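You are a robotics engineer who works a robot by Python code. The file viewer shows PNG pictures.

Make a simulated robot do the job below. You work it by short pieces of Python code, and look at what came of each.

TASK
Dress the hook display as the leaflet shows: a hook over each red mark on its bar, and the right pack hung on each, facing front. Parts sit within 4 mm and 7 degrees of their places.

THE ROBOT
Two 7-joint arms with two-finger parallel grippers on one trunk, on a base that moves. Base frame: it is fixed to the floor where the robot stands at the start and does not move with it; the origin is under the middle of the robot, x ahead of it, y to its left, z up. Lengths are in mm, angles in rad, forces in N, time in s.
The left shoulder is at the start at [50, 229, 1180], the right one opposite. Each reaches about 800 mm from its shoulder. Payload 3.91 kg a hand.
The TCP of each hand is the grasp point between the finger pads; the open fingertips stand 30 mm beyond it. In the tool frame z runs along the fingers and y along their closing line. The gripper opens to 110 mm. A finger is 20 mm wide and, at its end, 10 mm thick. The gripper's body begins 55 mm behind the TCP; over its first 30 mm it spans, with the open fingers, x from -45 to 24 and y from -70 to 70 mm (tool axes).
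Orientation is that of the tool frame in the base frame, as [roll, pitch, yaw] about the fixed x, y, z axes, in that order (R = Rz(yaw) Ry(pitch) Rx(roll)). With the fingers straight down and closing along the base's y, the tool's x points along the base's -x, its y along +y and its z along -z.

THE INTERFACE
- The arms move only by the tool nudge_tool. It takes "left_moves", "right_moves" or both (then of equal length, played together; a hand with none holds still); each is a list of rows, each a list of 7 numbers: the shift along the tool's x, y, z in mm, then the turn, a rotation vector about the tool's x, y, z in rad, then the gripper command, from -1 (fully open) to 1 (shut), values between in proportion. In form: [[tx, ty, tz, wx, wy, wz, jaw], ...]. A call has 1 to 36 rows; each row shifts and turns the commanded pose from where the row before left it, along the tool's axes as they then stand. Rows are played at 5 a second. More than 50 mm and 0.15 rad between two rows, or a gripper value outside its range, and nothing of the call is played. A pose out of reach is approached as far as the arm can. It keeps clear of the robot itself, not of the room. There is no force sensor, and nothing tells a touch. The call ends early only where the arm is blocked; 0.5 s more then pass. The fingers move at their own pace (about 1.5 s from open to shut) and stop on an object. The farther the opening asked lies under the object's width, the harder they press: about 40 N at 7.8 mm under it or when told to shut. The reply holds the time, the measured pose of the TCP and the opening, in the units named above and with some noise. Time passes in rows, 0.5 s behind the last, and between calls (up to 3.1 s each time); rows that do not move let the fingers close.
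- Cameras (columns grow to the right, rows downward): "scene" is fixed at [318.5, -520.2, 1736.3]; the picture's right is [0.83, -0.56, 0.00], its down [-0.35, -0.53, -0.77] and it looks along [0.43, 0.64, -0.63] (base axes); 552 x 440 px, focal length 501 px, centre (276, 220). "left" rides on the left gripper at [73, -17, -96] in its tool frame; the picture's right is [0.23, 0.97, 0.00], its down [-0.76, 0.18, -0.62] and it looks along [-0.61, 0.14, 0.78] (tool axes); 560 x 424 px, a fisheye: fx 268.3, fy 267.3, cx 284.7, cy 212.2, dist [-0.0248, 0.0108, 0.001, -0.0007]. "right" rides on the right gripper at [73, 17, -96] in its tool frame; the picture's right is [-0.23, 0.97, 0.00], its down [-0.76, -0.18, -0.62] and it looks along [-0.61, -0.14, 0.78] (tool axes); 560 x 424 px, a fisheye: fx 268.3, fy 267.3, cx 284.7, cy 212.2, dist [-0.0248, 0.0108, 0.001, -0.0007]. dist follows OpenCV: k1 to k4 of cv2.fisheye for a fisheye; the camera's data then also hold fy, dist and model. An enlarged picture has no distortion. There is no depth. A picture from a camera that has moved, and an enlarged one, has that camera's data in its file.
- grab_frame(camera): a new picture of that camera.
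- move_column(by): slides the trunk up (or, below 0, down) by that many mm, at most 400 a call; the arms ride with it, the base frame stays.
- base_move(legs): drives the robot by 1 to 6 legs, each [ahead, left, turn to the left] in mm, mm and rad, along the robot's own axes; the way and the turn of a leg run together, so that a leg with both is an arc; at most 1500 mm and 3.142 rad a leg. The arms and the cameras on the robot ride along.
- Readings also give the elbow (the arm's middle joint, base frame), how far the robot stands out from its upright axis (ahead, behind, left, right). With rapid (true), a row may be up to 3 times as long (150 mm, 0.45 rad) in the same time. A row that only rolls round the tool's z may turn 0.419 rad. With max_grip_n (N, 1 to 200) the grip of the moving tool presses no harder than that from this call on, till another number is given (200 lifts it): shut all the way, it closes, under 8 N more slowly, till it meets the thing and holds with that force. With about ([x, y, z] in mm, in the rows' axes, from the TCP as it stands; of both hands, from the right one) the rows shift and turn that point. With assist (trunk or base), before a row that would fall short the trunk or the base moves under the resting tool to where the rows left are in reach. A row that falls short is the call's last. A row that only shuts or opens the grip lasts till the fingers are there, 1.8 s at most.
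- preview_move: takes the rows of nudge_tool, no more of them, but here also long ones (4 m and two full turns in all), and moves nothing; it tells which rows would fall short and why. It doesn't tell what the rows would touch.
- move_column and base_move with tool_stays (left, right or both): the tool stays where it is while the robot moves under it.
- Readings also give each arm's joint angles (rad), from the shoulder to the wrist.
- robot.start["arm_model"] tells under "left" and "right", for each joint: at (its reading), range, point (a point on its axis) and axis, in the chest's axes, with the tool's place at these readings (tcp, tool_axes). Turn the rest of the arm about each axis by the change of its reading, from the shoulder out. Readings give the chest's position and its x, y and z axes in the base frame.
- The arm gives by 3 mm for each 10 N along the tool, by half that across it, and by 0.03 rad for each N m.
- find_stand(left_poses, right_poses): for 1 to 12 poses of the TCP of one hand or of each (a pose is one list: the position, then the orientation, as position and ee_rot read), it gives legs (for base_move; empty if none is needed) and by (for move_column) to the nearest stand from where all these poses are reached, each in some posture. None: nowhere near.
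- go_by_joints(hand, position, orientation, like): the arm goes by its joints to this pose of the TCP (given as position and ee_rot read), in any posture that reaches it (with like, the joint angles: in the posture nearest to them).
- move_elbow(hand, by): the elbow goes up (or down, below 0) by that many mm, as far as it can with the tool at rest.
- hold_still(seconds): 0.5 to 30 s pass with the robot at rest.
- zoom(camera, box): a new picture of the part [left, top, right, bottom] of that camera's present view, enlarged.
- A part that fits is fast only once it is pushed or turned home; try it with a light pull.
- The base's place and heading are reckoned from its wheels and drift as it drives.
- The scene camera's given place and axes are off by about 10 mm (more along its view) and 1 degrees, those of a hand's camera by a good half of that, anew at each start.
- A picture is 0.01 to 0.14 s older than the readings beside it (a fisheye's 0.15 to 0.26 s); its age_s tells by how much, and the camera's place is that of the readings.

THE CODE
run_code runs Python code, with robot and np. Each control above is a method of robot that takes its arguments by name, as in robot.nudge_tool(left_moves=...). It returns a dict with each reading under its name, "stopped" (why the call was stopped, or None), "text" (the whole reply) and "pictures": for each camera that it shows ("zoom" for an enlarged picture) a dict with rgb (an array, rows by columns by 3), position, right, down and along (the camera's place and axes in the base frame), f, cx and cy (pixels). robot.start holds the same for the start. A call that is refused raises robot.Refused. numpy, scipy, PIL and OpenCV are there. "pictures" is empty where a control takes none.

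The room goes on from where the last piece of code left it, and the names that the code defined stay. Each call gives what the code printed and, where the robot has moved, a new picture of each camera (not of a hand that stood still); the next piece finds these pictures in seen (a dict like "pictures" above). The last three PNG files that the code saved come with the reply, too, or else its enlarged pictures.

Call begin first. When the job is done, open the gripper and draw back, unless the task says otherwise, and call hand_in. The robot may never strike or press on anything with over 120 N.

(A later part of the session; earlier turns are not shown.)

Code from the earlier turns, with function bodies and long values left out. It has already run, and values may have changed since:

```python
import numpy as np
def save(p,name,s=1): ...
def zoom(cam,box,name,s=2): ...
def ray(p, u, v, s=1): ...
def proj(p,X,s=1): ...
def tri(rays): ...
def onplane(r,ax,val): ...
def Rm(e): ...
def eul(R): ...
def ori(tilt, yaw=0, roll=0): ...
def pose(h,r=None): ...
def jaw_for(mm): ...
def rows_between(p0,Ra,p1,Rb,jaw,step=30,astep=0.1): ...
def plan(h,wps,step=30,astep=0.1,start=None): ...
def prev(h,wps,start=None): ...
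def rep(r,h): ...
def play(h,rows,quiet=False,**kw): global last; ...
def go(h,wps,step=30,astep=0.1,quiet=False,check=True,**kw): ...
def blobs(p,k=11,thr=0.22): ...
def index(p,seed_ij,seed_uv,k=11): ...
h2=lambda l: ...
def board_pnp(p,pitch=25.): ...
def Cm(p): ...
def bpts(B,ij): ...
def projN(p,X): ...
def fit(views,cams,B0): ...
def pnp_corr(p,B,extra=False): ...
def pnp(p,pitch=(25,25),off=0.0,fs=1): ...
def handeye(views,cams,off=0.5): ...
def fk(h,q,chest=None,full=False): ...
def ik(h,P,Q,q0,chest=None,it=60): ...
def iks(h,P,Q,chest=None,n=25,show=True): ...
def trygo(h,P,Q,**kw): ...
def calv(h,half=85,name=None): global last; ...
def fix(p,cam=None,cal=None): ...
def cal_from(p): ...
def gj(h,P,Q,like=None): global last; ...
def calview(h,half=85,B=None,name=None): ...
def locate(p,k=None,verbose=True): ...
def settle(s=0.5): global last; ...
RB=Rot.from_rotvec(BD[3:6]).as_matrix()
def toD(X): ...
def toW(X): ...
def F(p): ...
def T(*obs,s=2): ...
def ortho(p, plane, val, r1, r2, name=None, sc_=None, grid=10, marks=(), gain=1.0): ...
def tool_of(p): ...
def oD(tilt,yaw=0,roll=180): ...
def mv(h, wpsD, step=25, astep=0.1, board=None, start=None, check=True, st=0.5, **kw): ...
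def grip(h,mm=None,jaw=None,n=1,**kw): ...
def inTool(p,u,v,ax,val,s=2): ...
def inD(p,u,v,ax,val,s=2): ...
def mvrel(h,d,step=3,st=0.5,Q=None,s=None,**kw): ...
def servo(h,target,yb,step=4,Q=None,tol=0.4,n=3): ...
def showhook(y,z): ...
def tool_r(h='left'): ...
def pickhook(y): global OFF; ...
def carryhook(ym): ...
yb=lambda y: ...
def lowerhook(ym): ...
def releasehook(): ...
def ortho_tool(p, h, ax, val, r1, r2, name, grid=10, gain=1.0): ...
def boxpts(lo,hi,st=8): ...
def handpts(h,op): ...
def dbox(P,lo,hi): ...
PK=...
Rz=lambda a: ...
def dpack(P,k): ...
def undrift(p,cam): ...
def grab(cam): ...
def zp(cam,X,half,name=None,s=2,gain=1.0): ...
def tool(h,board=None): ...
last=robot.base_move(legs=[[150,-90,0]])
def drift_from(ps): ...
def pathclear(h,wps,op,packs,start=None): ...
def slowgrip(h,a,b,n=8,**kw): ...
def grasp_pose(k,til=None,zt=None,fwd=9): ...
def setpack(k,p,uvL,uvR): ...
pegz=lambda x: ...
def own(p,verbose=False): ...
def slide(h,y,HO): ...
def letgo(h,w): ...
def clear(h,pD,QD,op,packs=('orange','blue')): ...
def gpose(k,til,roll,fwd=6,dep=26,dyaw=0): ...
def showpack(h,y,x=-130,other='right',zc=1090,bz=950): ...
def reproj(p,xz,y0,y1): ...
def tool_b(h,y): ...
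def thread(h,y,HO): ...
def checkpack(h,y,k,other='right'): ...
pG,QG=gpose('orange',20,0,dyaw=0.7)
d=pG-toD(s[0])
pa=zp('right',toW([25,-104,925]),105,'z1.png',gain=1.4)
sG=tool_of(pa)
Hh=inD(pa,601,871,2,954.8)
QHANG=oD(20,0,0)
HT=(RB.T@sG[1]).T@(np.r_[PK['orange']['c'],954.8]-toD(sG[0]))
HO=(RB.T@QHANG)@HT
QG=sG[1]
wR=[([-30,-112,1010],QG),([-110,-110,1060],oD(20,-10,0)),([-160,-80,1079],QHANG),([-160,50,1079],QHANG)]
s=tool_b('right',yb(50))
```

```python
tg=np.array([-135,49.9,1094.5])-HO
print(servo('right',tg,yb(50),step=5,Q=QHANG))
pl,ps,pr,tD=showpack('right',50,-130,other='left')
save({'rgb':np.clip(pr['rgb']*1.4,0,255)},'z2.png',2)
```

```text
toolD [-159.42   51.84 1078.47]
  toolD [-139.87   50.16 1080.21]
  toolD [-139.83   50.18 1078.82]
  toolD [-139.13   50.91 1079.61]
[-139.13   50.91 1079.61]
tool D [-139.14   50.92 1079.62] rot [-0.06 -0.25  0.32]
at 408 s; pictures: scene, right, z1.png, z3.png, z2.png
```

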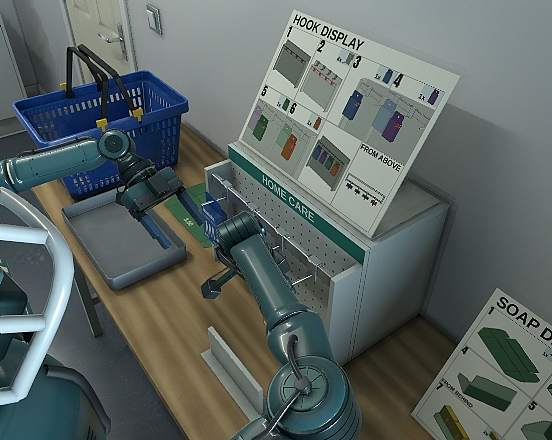

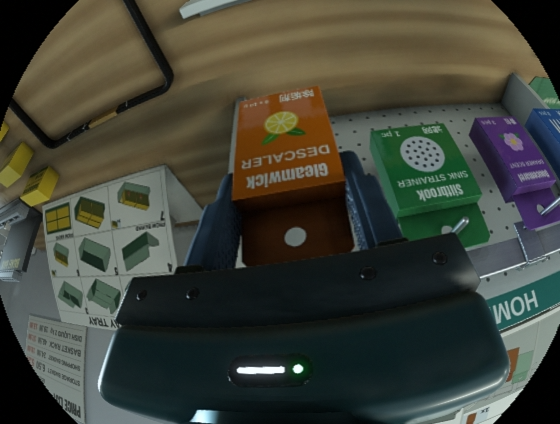

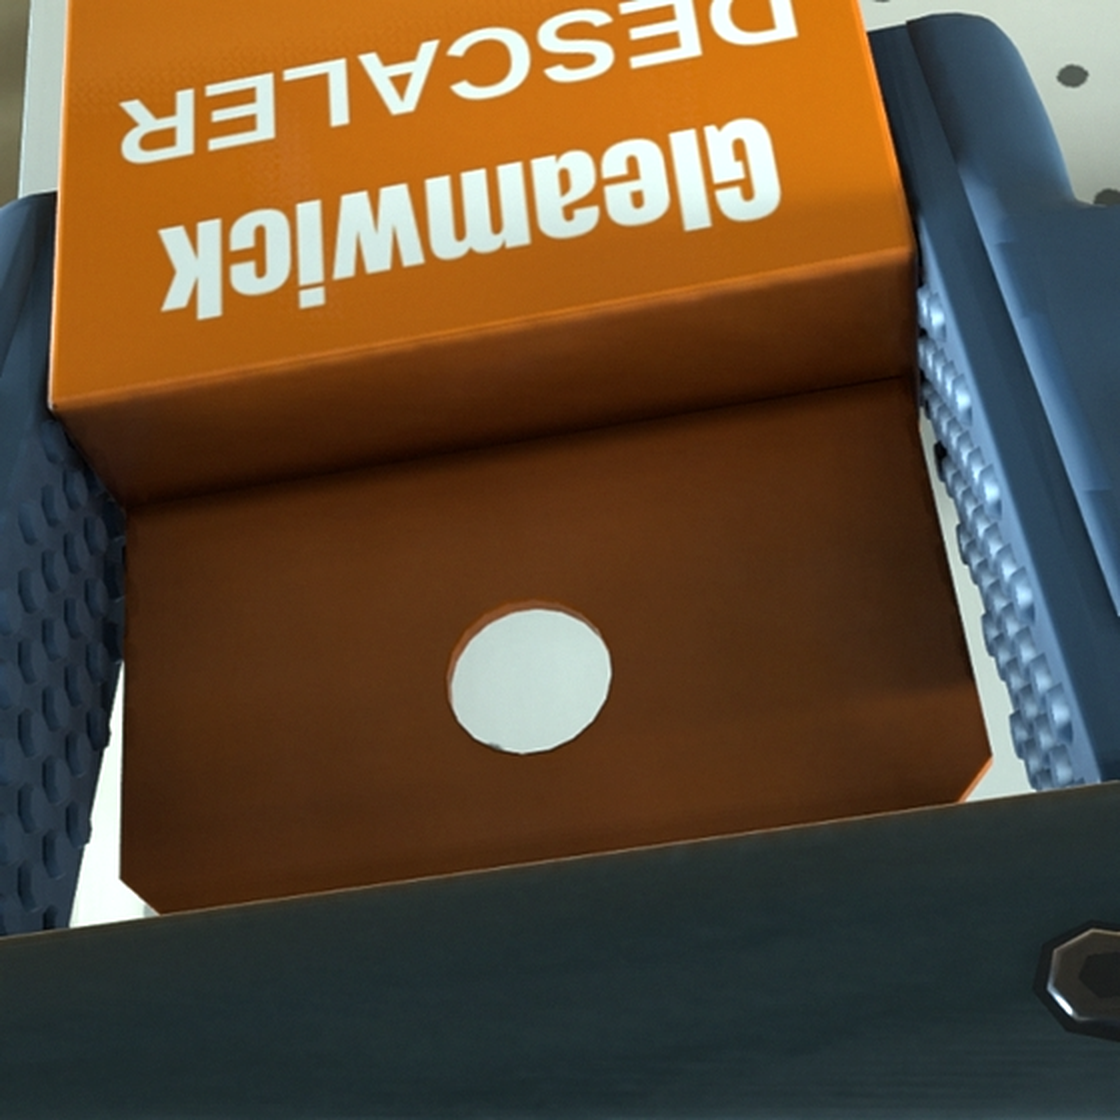

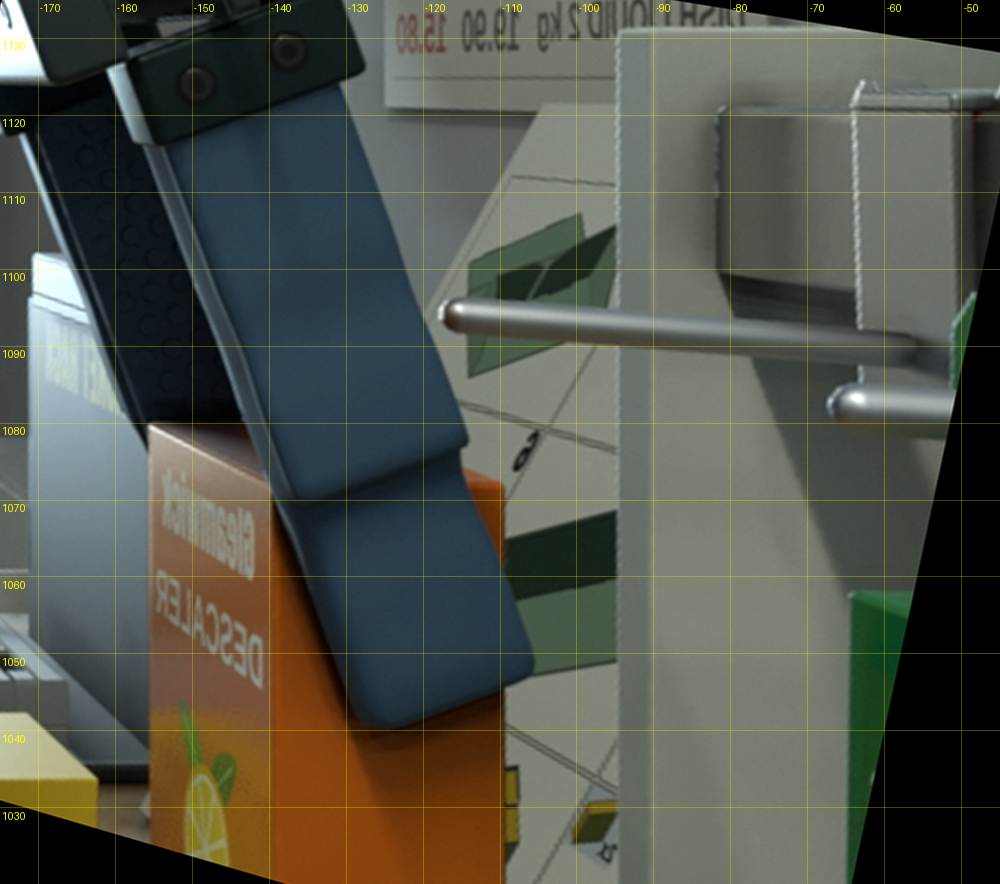

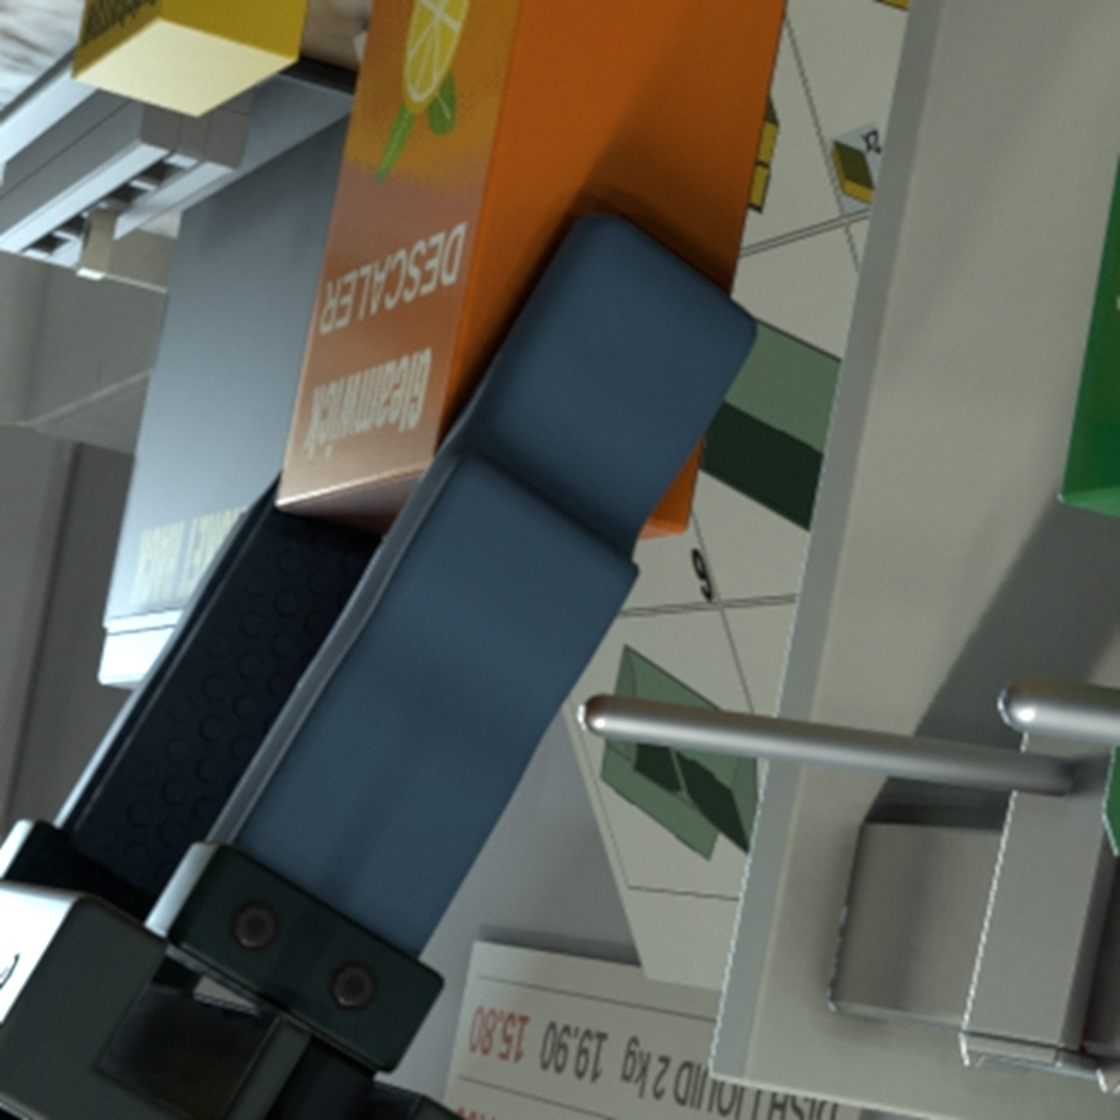

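```python
print(T((pl,52,407),(pr,278,505)))
print('hole',inD(pl,529,677,0,tD[0]+HO[0]-1),'exp',tD+HO)
tg=np.array([-122,49.9,1094.5])-HO
print(servo('right',tg,yb(50),step=3))
pl,ps,pr,tD=showpack('right',50,-122,other='left')
for X in ([-116,50,1094.2],tD+HO): print(np.array(proj(F(pl),toW(X)))*2)
```

```text
(array([-148.14,   21.86, 1076.21]), [0.03, 0.03])
hole [-135.67   50.18 1094.82] exp [-134.67   50.05 1094.6 ]
  toolD [-139.13   50.92 1079.62]
  toolD [-126.41   51.3  1079.62]
  toolD [-126.4    51.16 1079.68]
[-126.4    51.16 1079.68]
tool D [-126.4    51.19 1079.74] rot [-0.07 -0.26  0.32]
[580.71 753.41]
[570.55 722.97]
at 410 s; pictures: scene, right, z1.png, z2.png, z3.png
```

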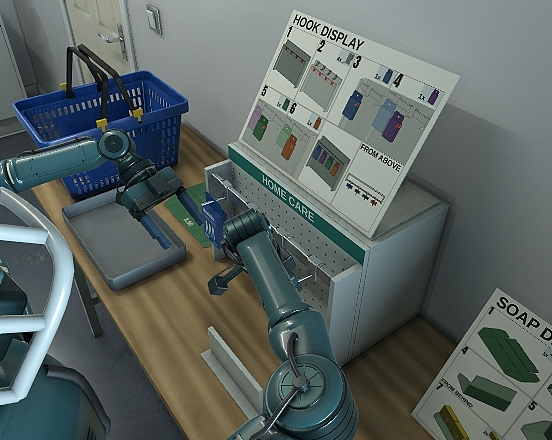

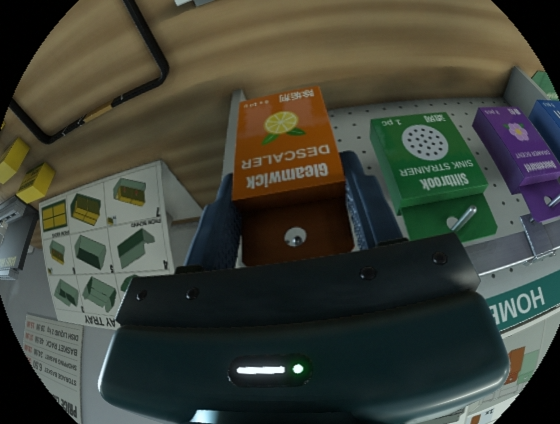

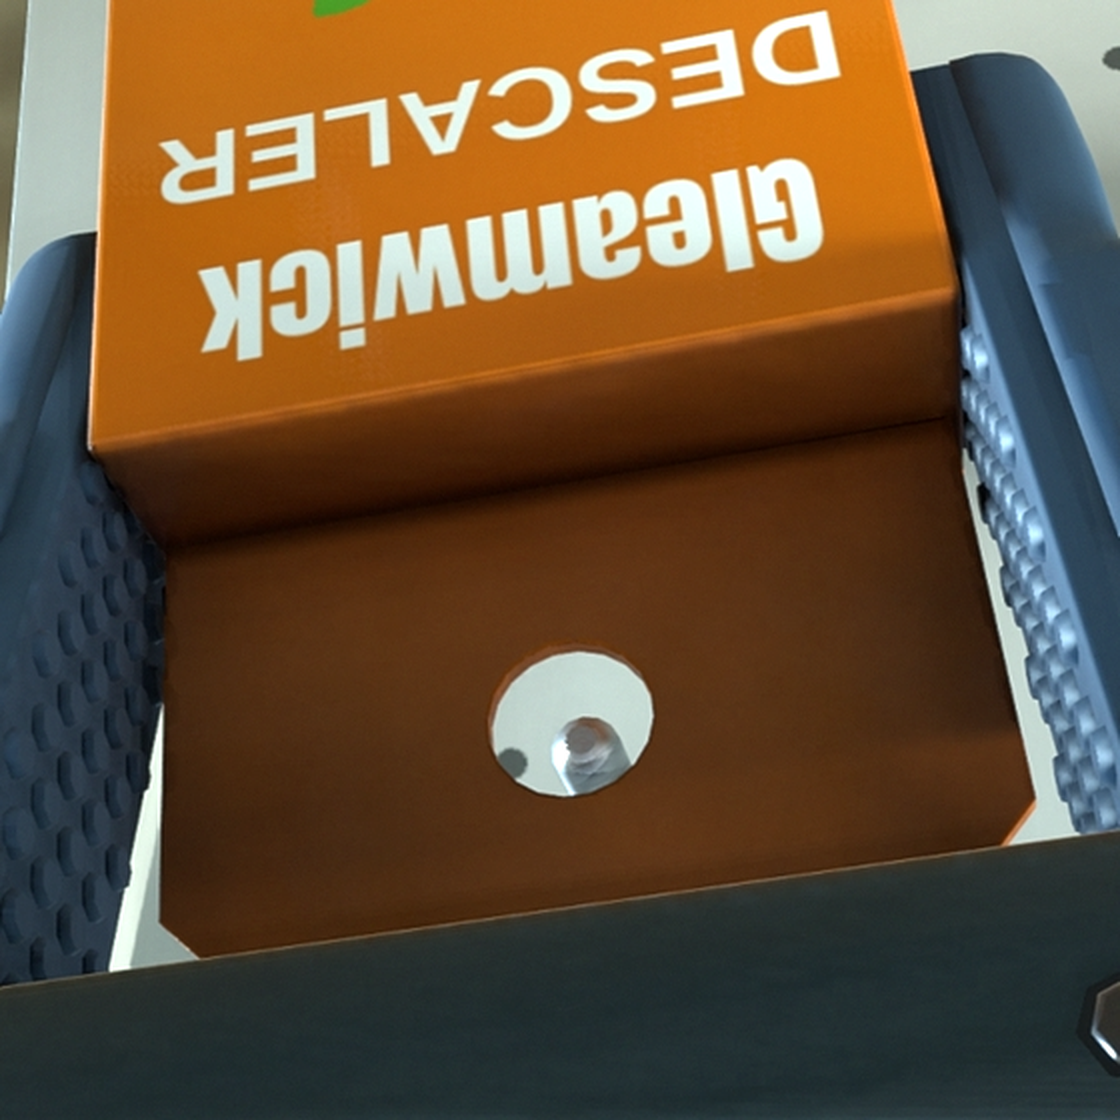

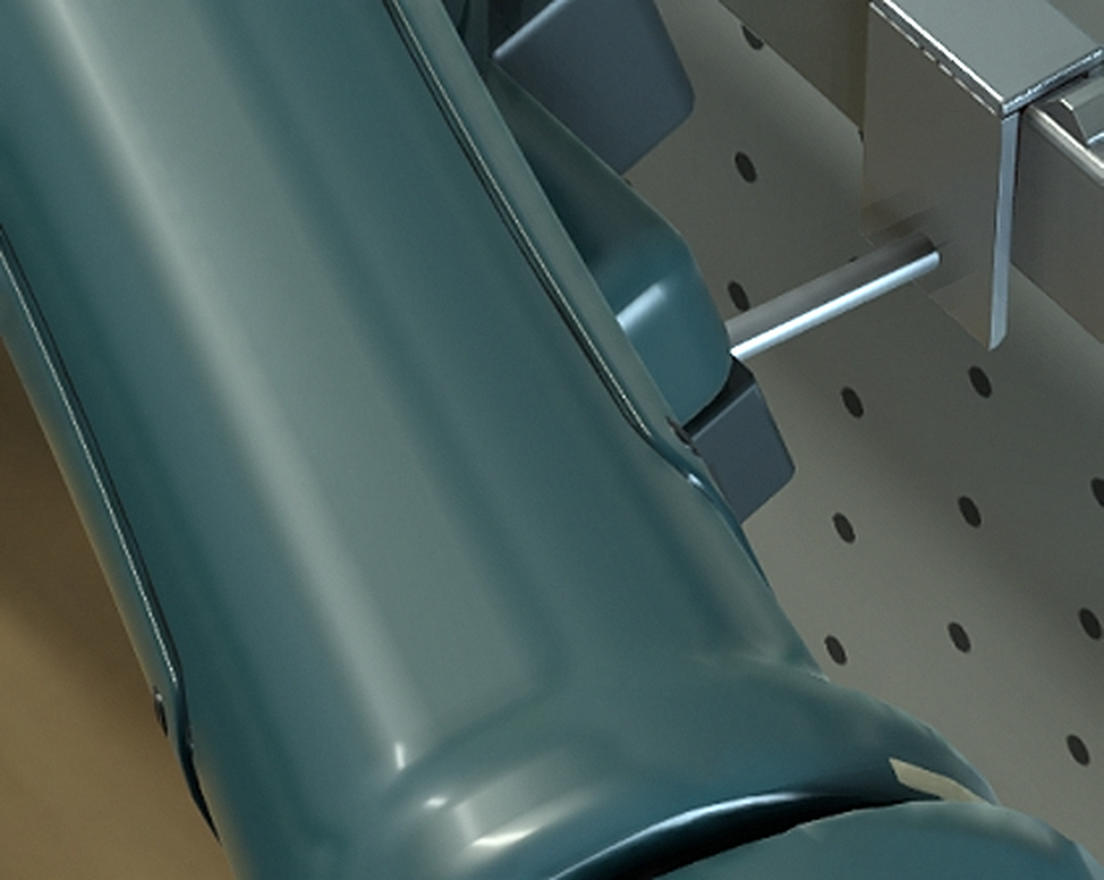

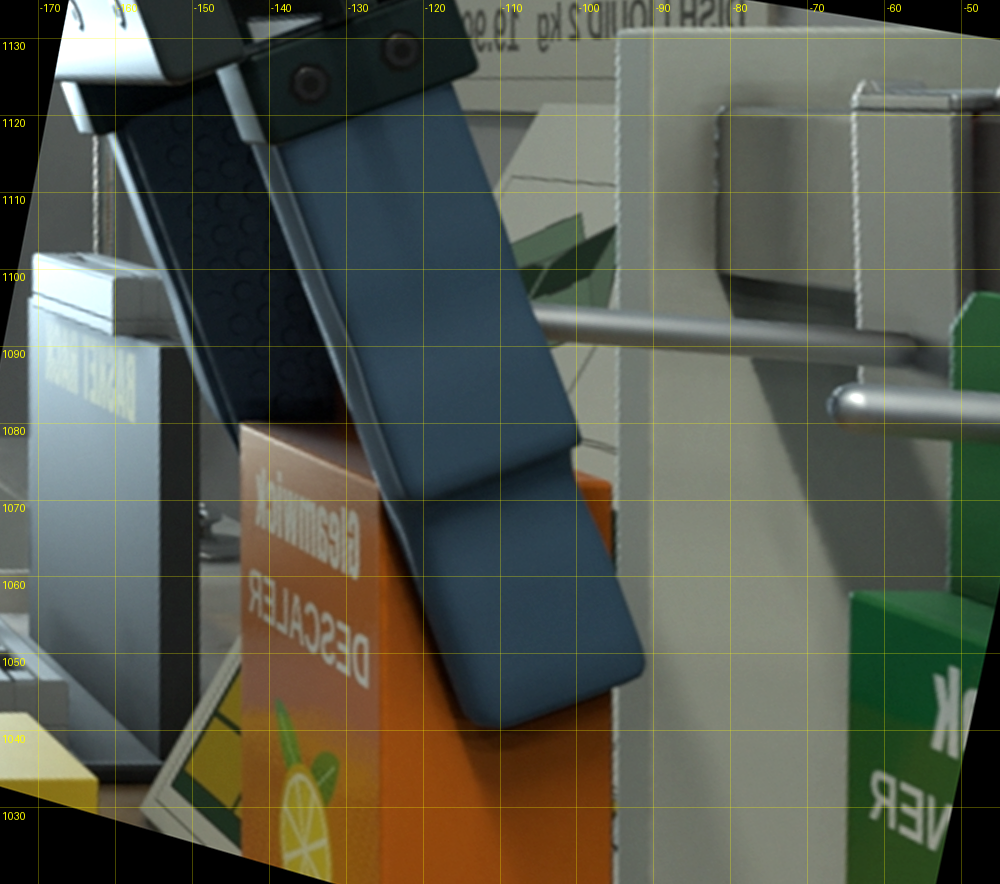

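```python
print(clear('right',np.array([-87,50,1089.6])-HO,RB.T@QHANG,72,()))
b,f=handpts('right',72);P=np.vstack([b,f])@(RB.T@QHANG).T+np.array([-87,50,1089.6])-HO
print('bar/hook',dbox(P,[-58,-10,1082],[-42,410,1126]).min())
thread('right',50.1,HO)
pl,ps,pr,tD=showpack('right',50,-110,other='left')
```

```text
{'plinth': 16, 'soap': 253, 'wall': 300, 'table': 193, 'rack': 158, 'pegs': 20, 'tray': 385, 'hung': 13}
bar/hook 19.58503093543059
  toolD [-126.38   51.18 1079.73]
[13.91 -0.21 -1.21]
  own right n 13 res 0.10 corr [-0.87  0.91  1.93] [0.3  0.43 0.11]
tool D [-110.2    50.45 1076.08] rot [0.2  0.02 0.59]
at 412 s; pictures: scene, right, z1.png, z2.png, z3.png
```

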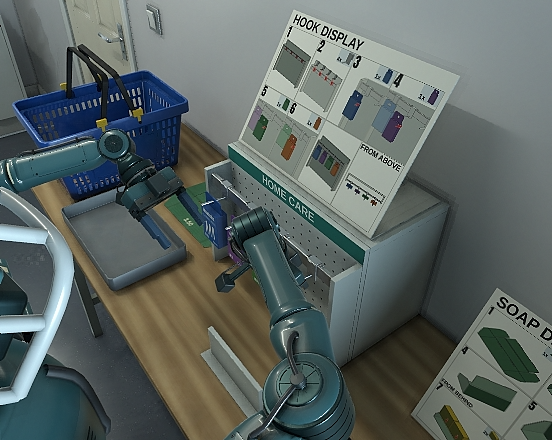

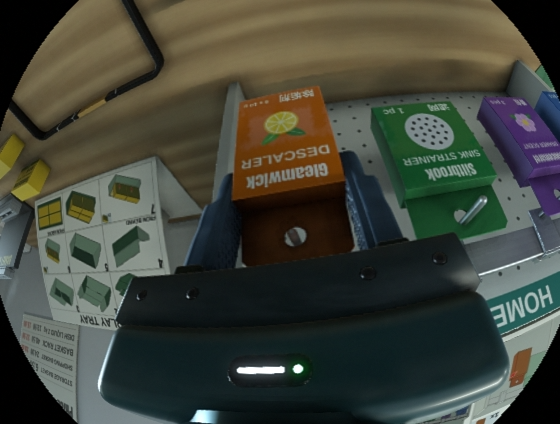

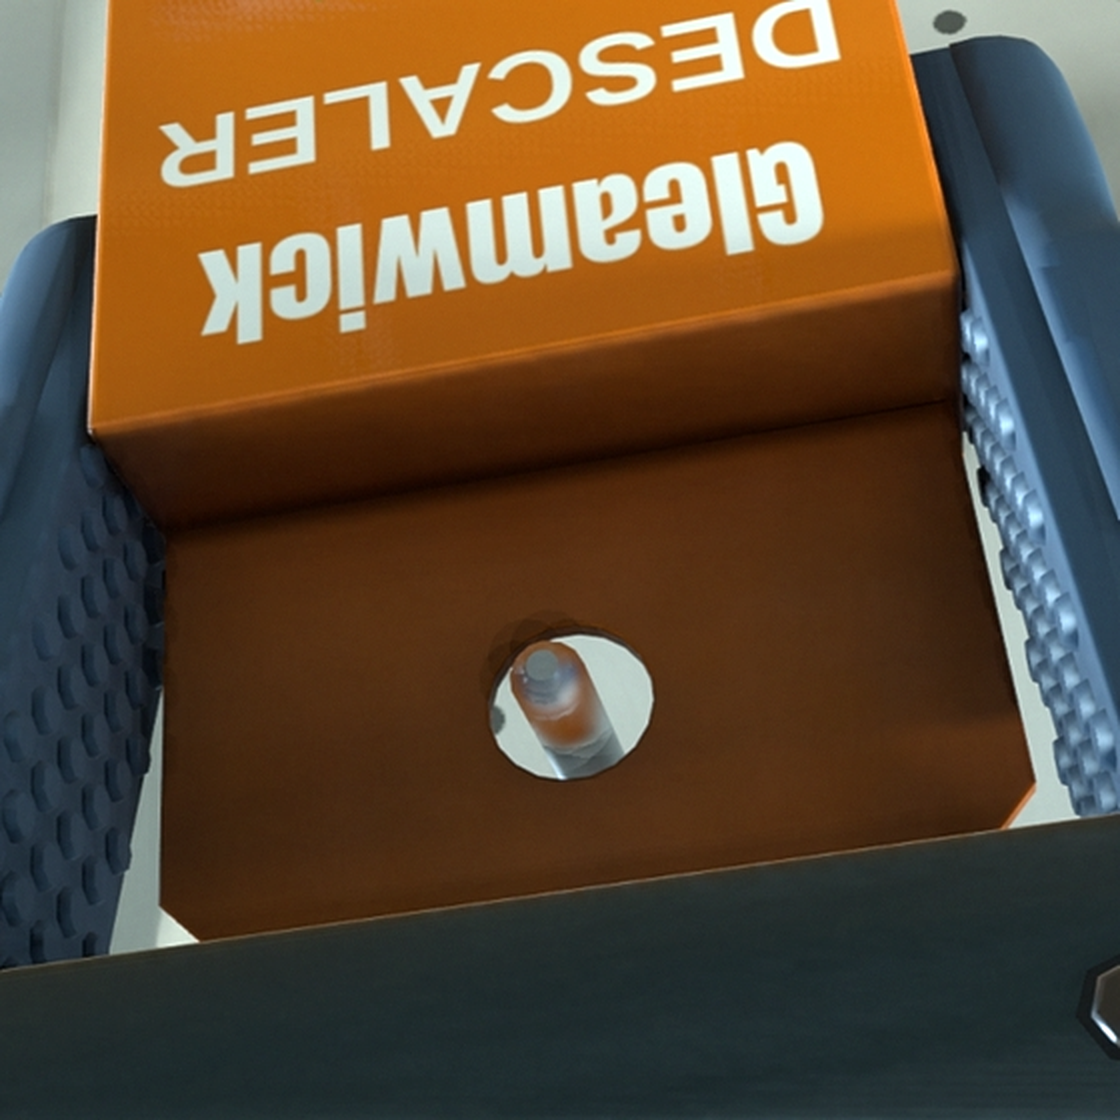

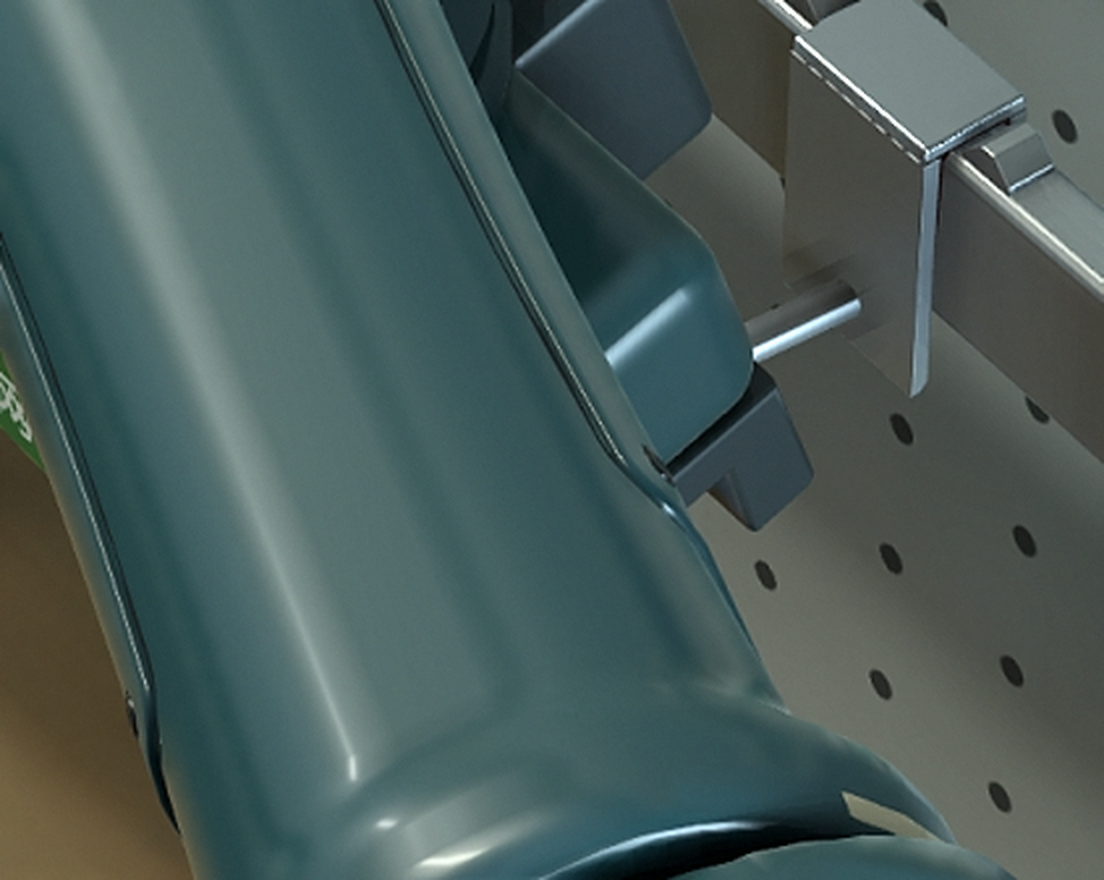

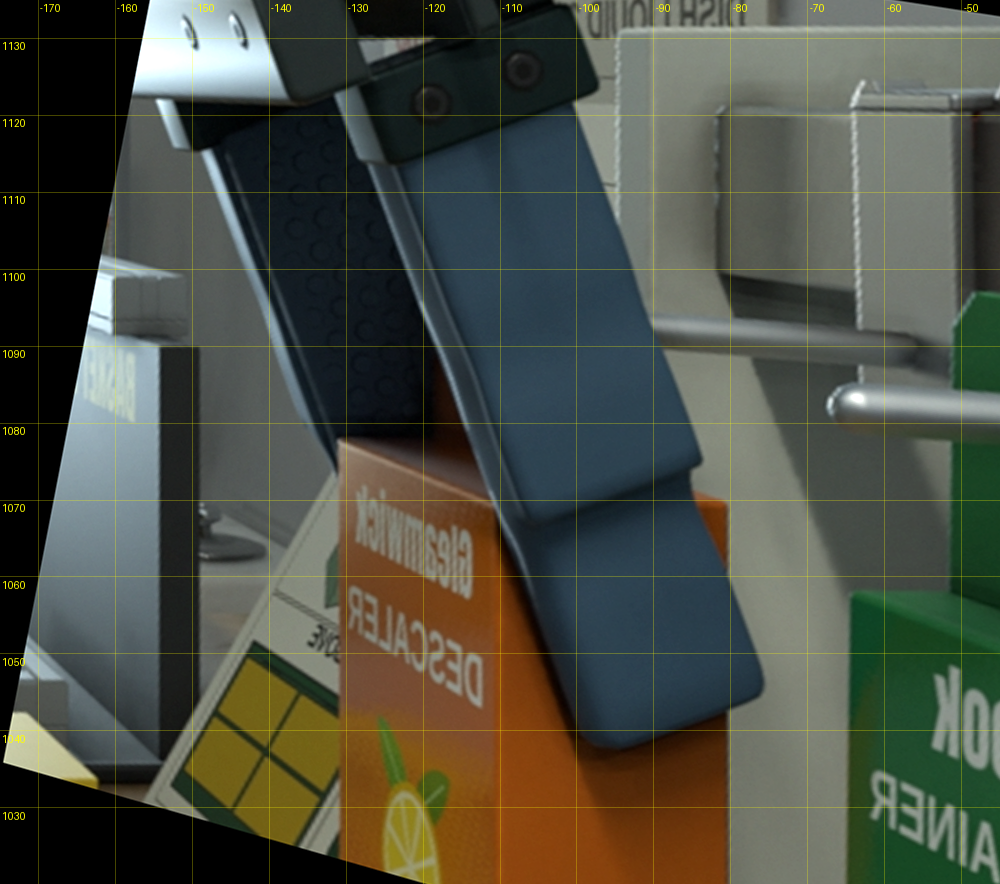

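```python
def backp(p,plane,u,v,r1,r2,W,H):
    return r1[0]+(r1[1]-r1[0])*u/W, r2[1]-(r2[1]-r2[0])*v/H
x,z=backp(pr,'y',338,438,(-175,-45),(1020,1135),1000,884)
uv=np.array(proj(F(pr),toW([x,50,z])))*2
c=T((pl,91,432),(pr,*uv));print(c)
print(inD(pr,*uv,1,21.9))
ortho(pr,'y',78.7,(-150,-60),(1030,1120),'z3.png',grid=10,gain=1.3)
print(toD(tool('right')[0]))
```

```text
(array([-122.02,   22.5 , 1074.49]), [0.16, 0.16])
[-121.92   21.9  1074.29]
[-111.92   50.63 1076.86]
at 412 s; pictures: z3.png
```

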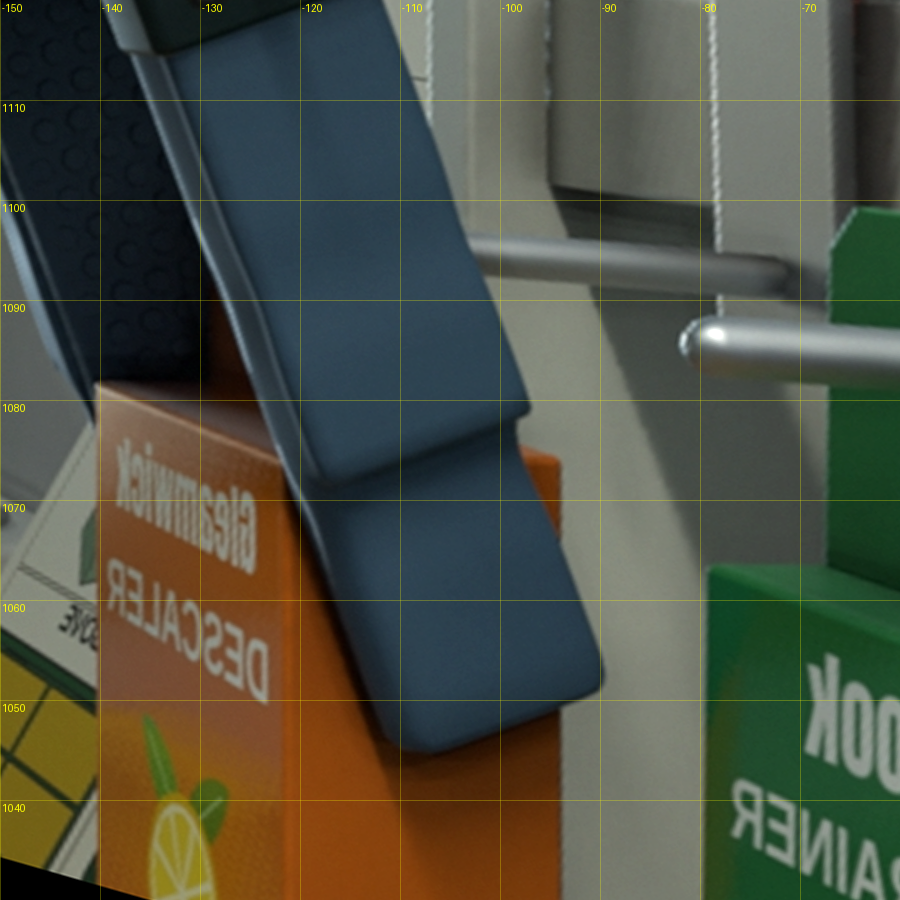

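```python
d=np.array([20.9,-0.2,pegz(-87)-0.5-1092.7]);print(d)
mvrel('right',d,step=3)
def showo():
    global pl,pr
    pl=zp('right',toW([-90,50,1082]),70,'z1.png',gain=1.4)
    pr2=zp('left',toW([0,200,950]),45);own(pr2)
    pr=zp('left',toW([-90,50,1070]),45);pr['own']=pr2['own']
    ortho(pr,'y',78.7,(-130,-40),(1030,1120),'z2.png',grid=10,gain=1.3)
    ortho(pr,'y',21.7,(-130,-40),(1030,1120),'z3.png',grid=10,gain=1.3)
    print(toD(tool('right')[0]))
showo()
```

```text
[20.9  -0.2  -1.55]
[ -90.04   50.45 1076.71]
at 414 s; pictures: scene, right, z1.png, z2.png, z3.png
```

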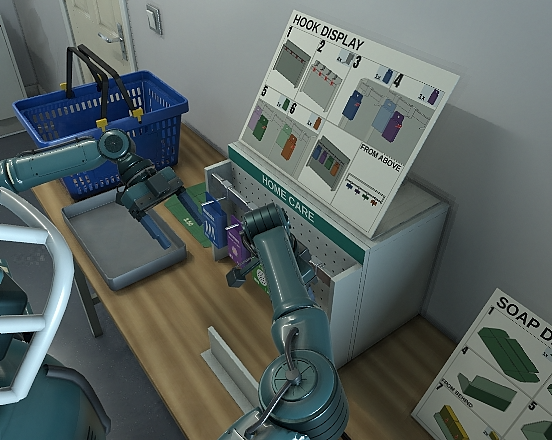

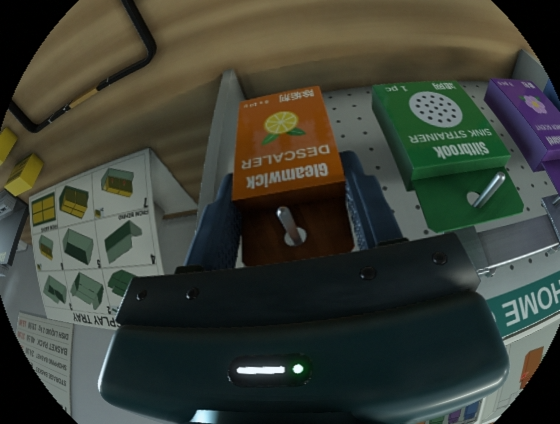

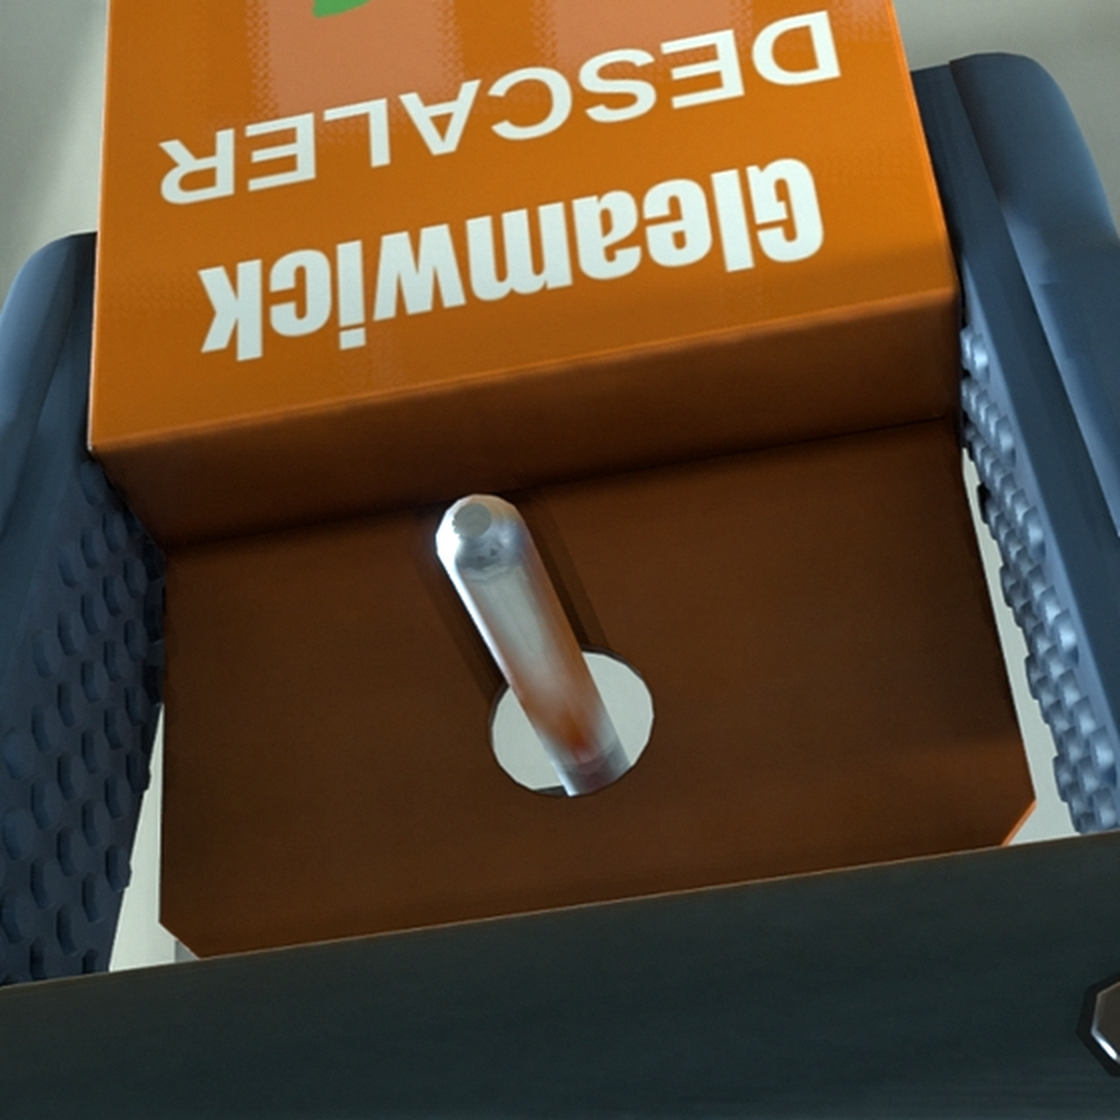

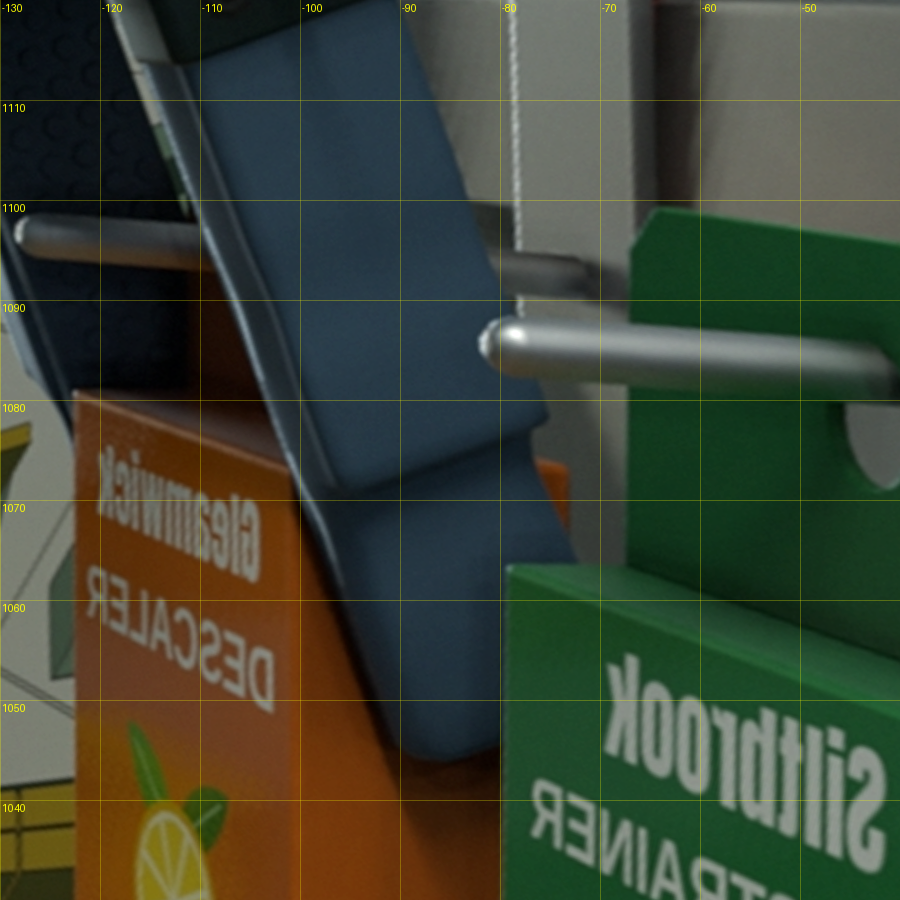

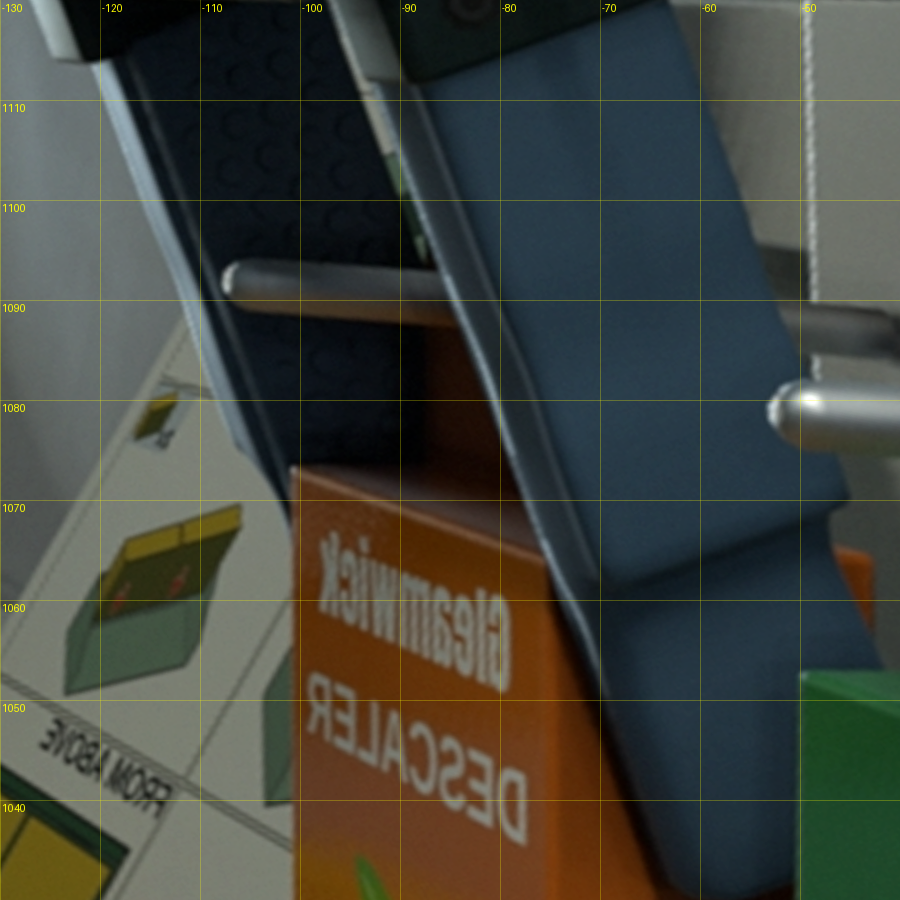

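```python
mvrel('right',[0,0,-2.3],step=1)
showo()
```

```text
[ -89.58   51.   1074.11]
at 416 s; pictures: scene, z1.png, z2.png, z3.png
```

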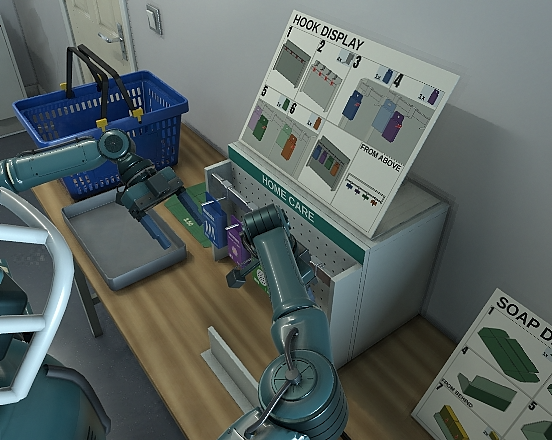

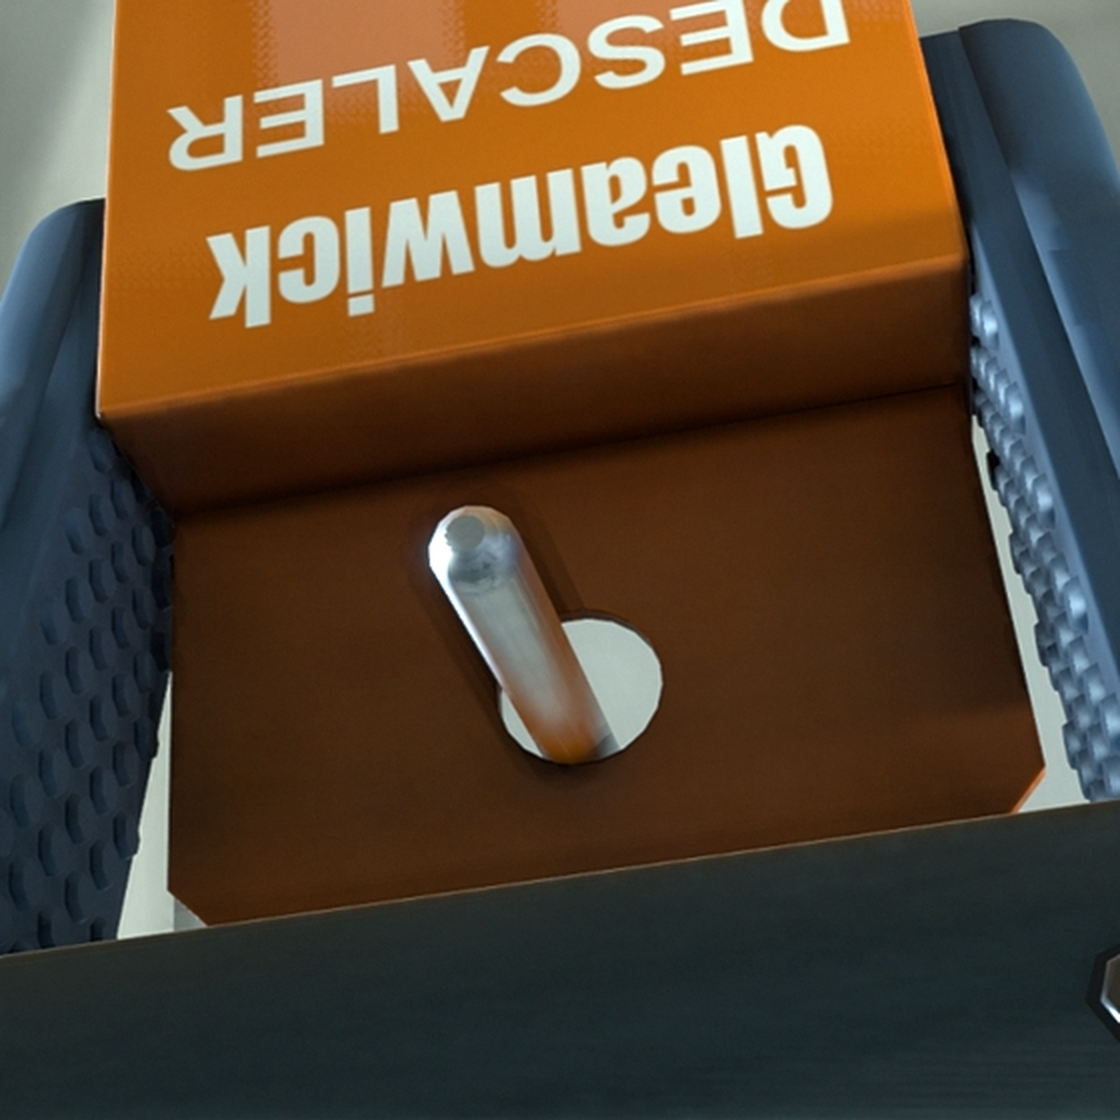

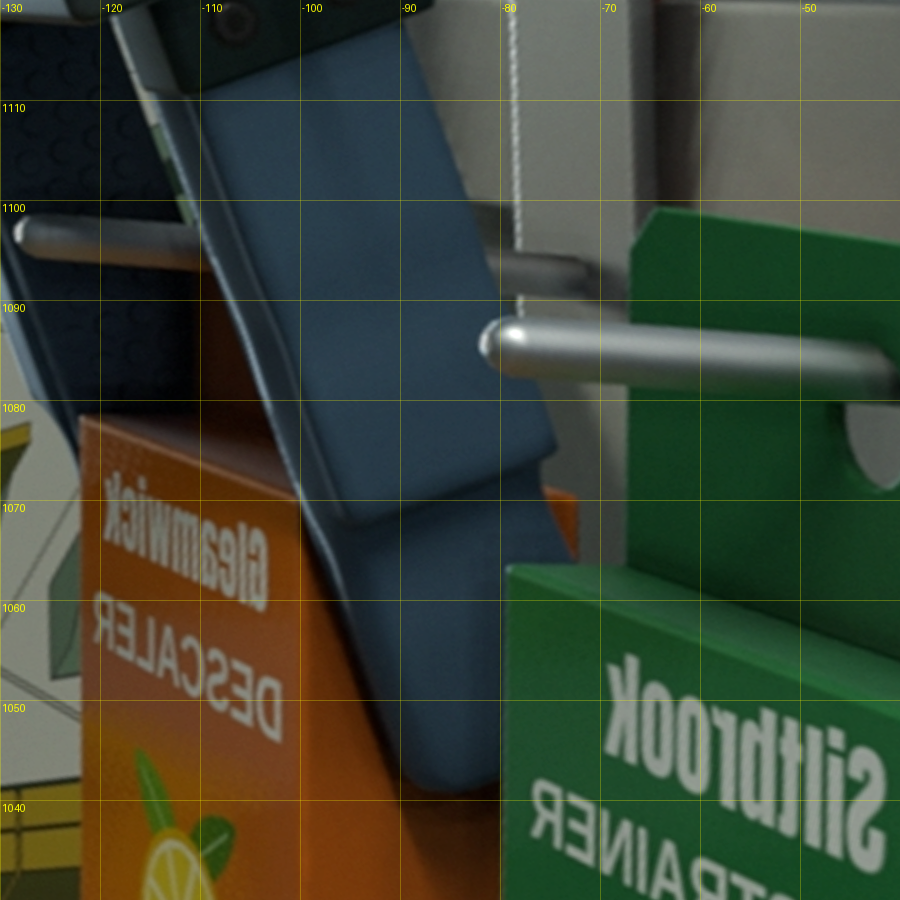

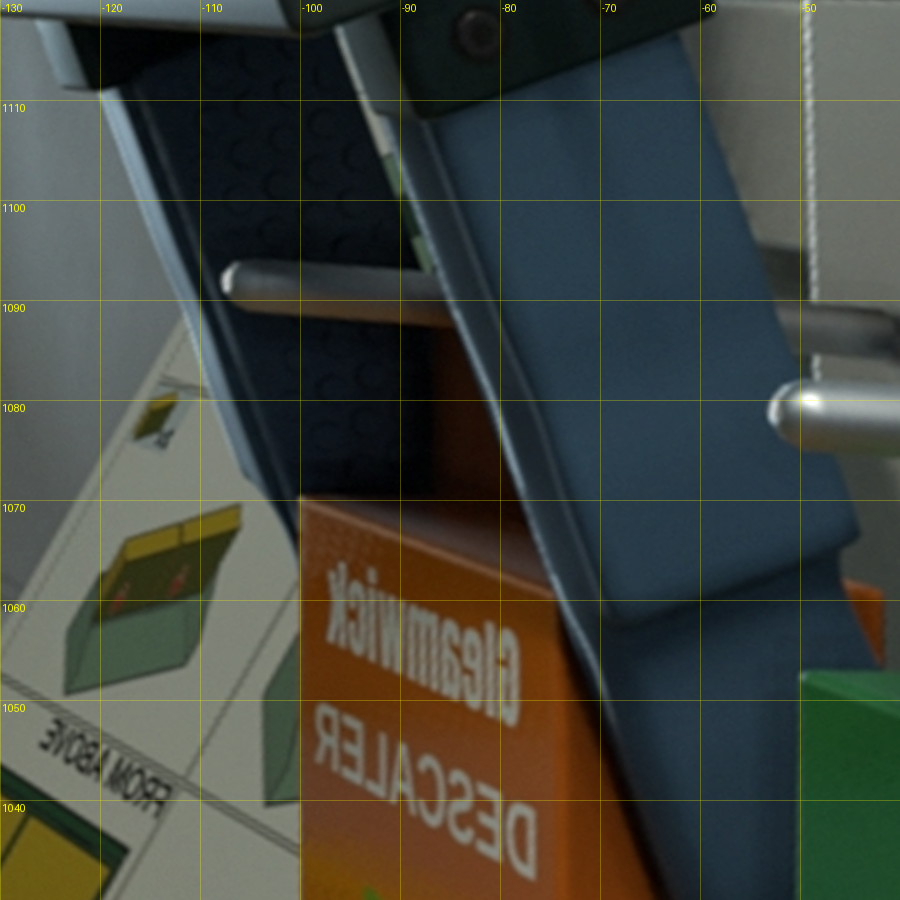

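```python
mvrel('right',[-0.2,-1.1,0],step=1)
pl=zp('right',toW([-90,50,1082]),70,'z1.png',gain=1.4);print(toD(tool('right')[0]))
```

```text
[ -90.13   50.37 1075.  ]
at 417 s; pictures: scene, z1.png
```

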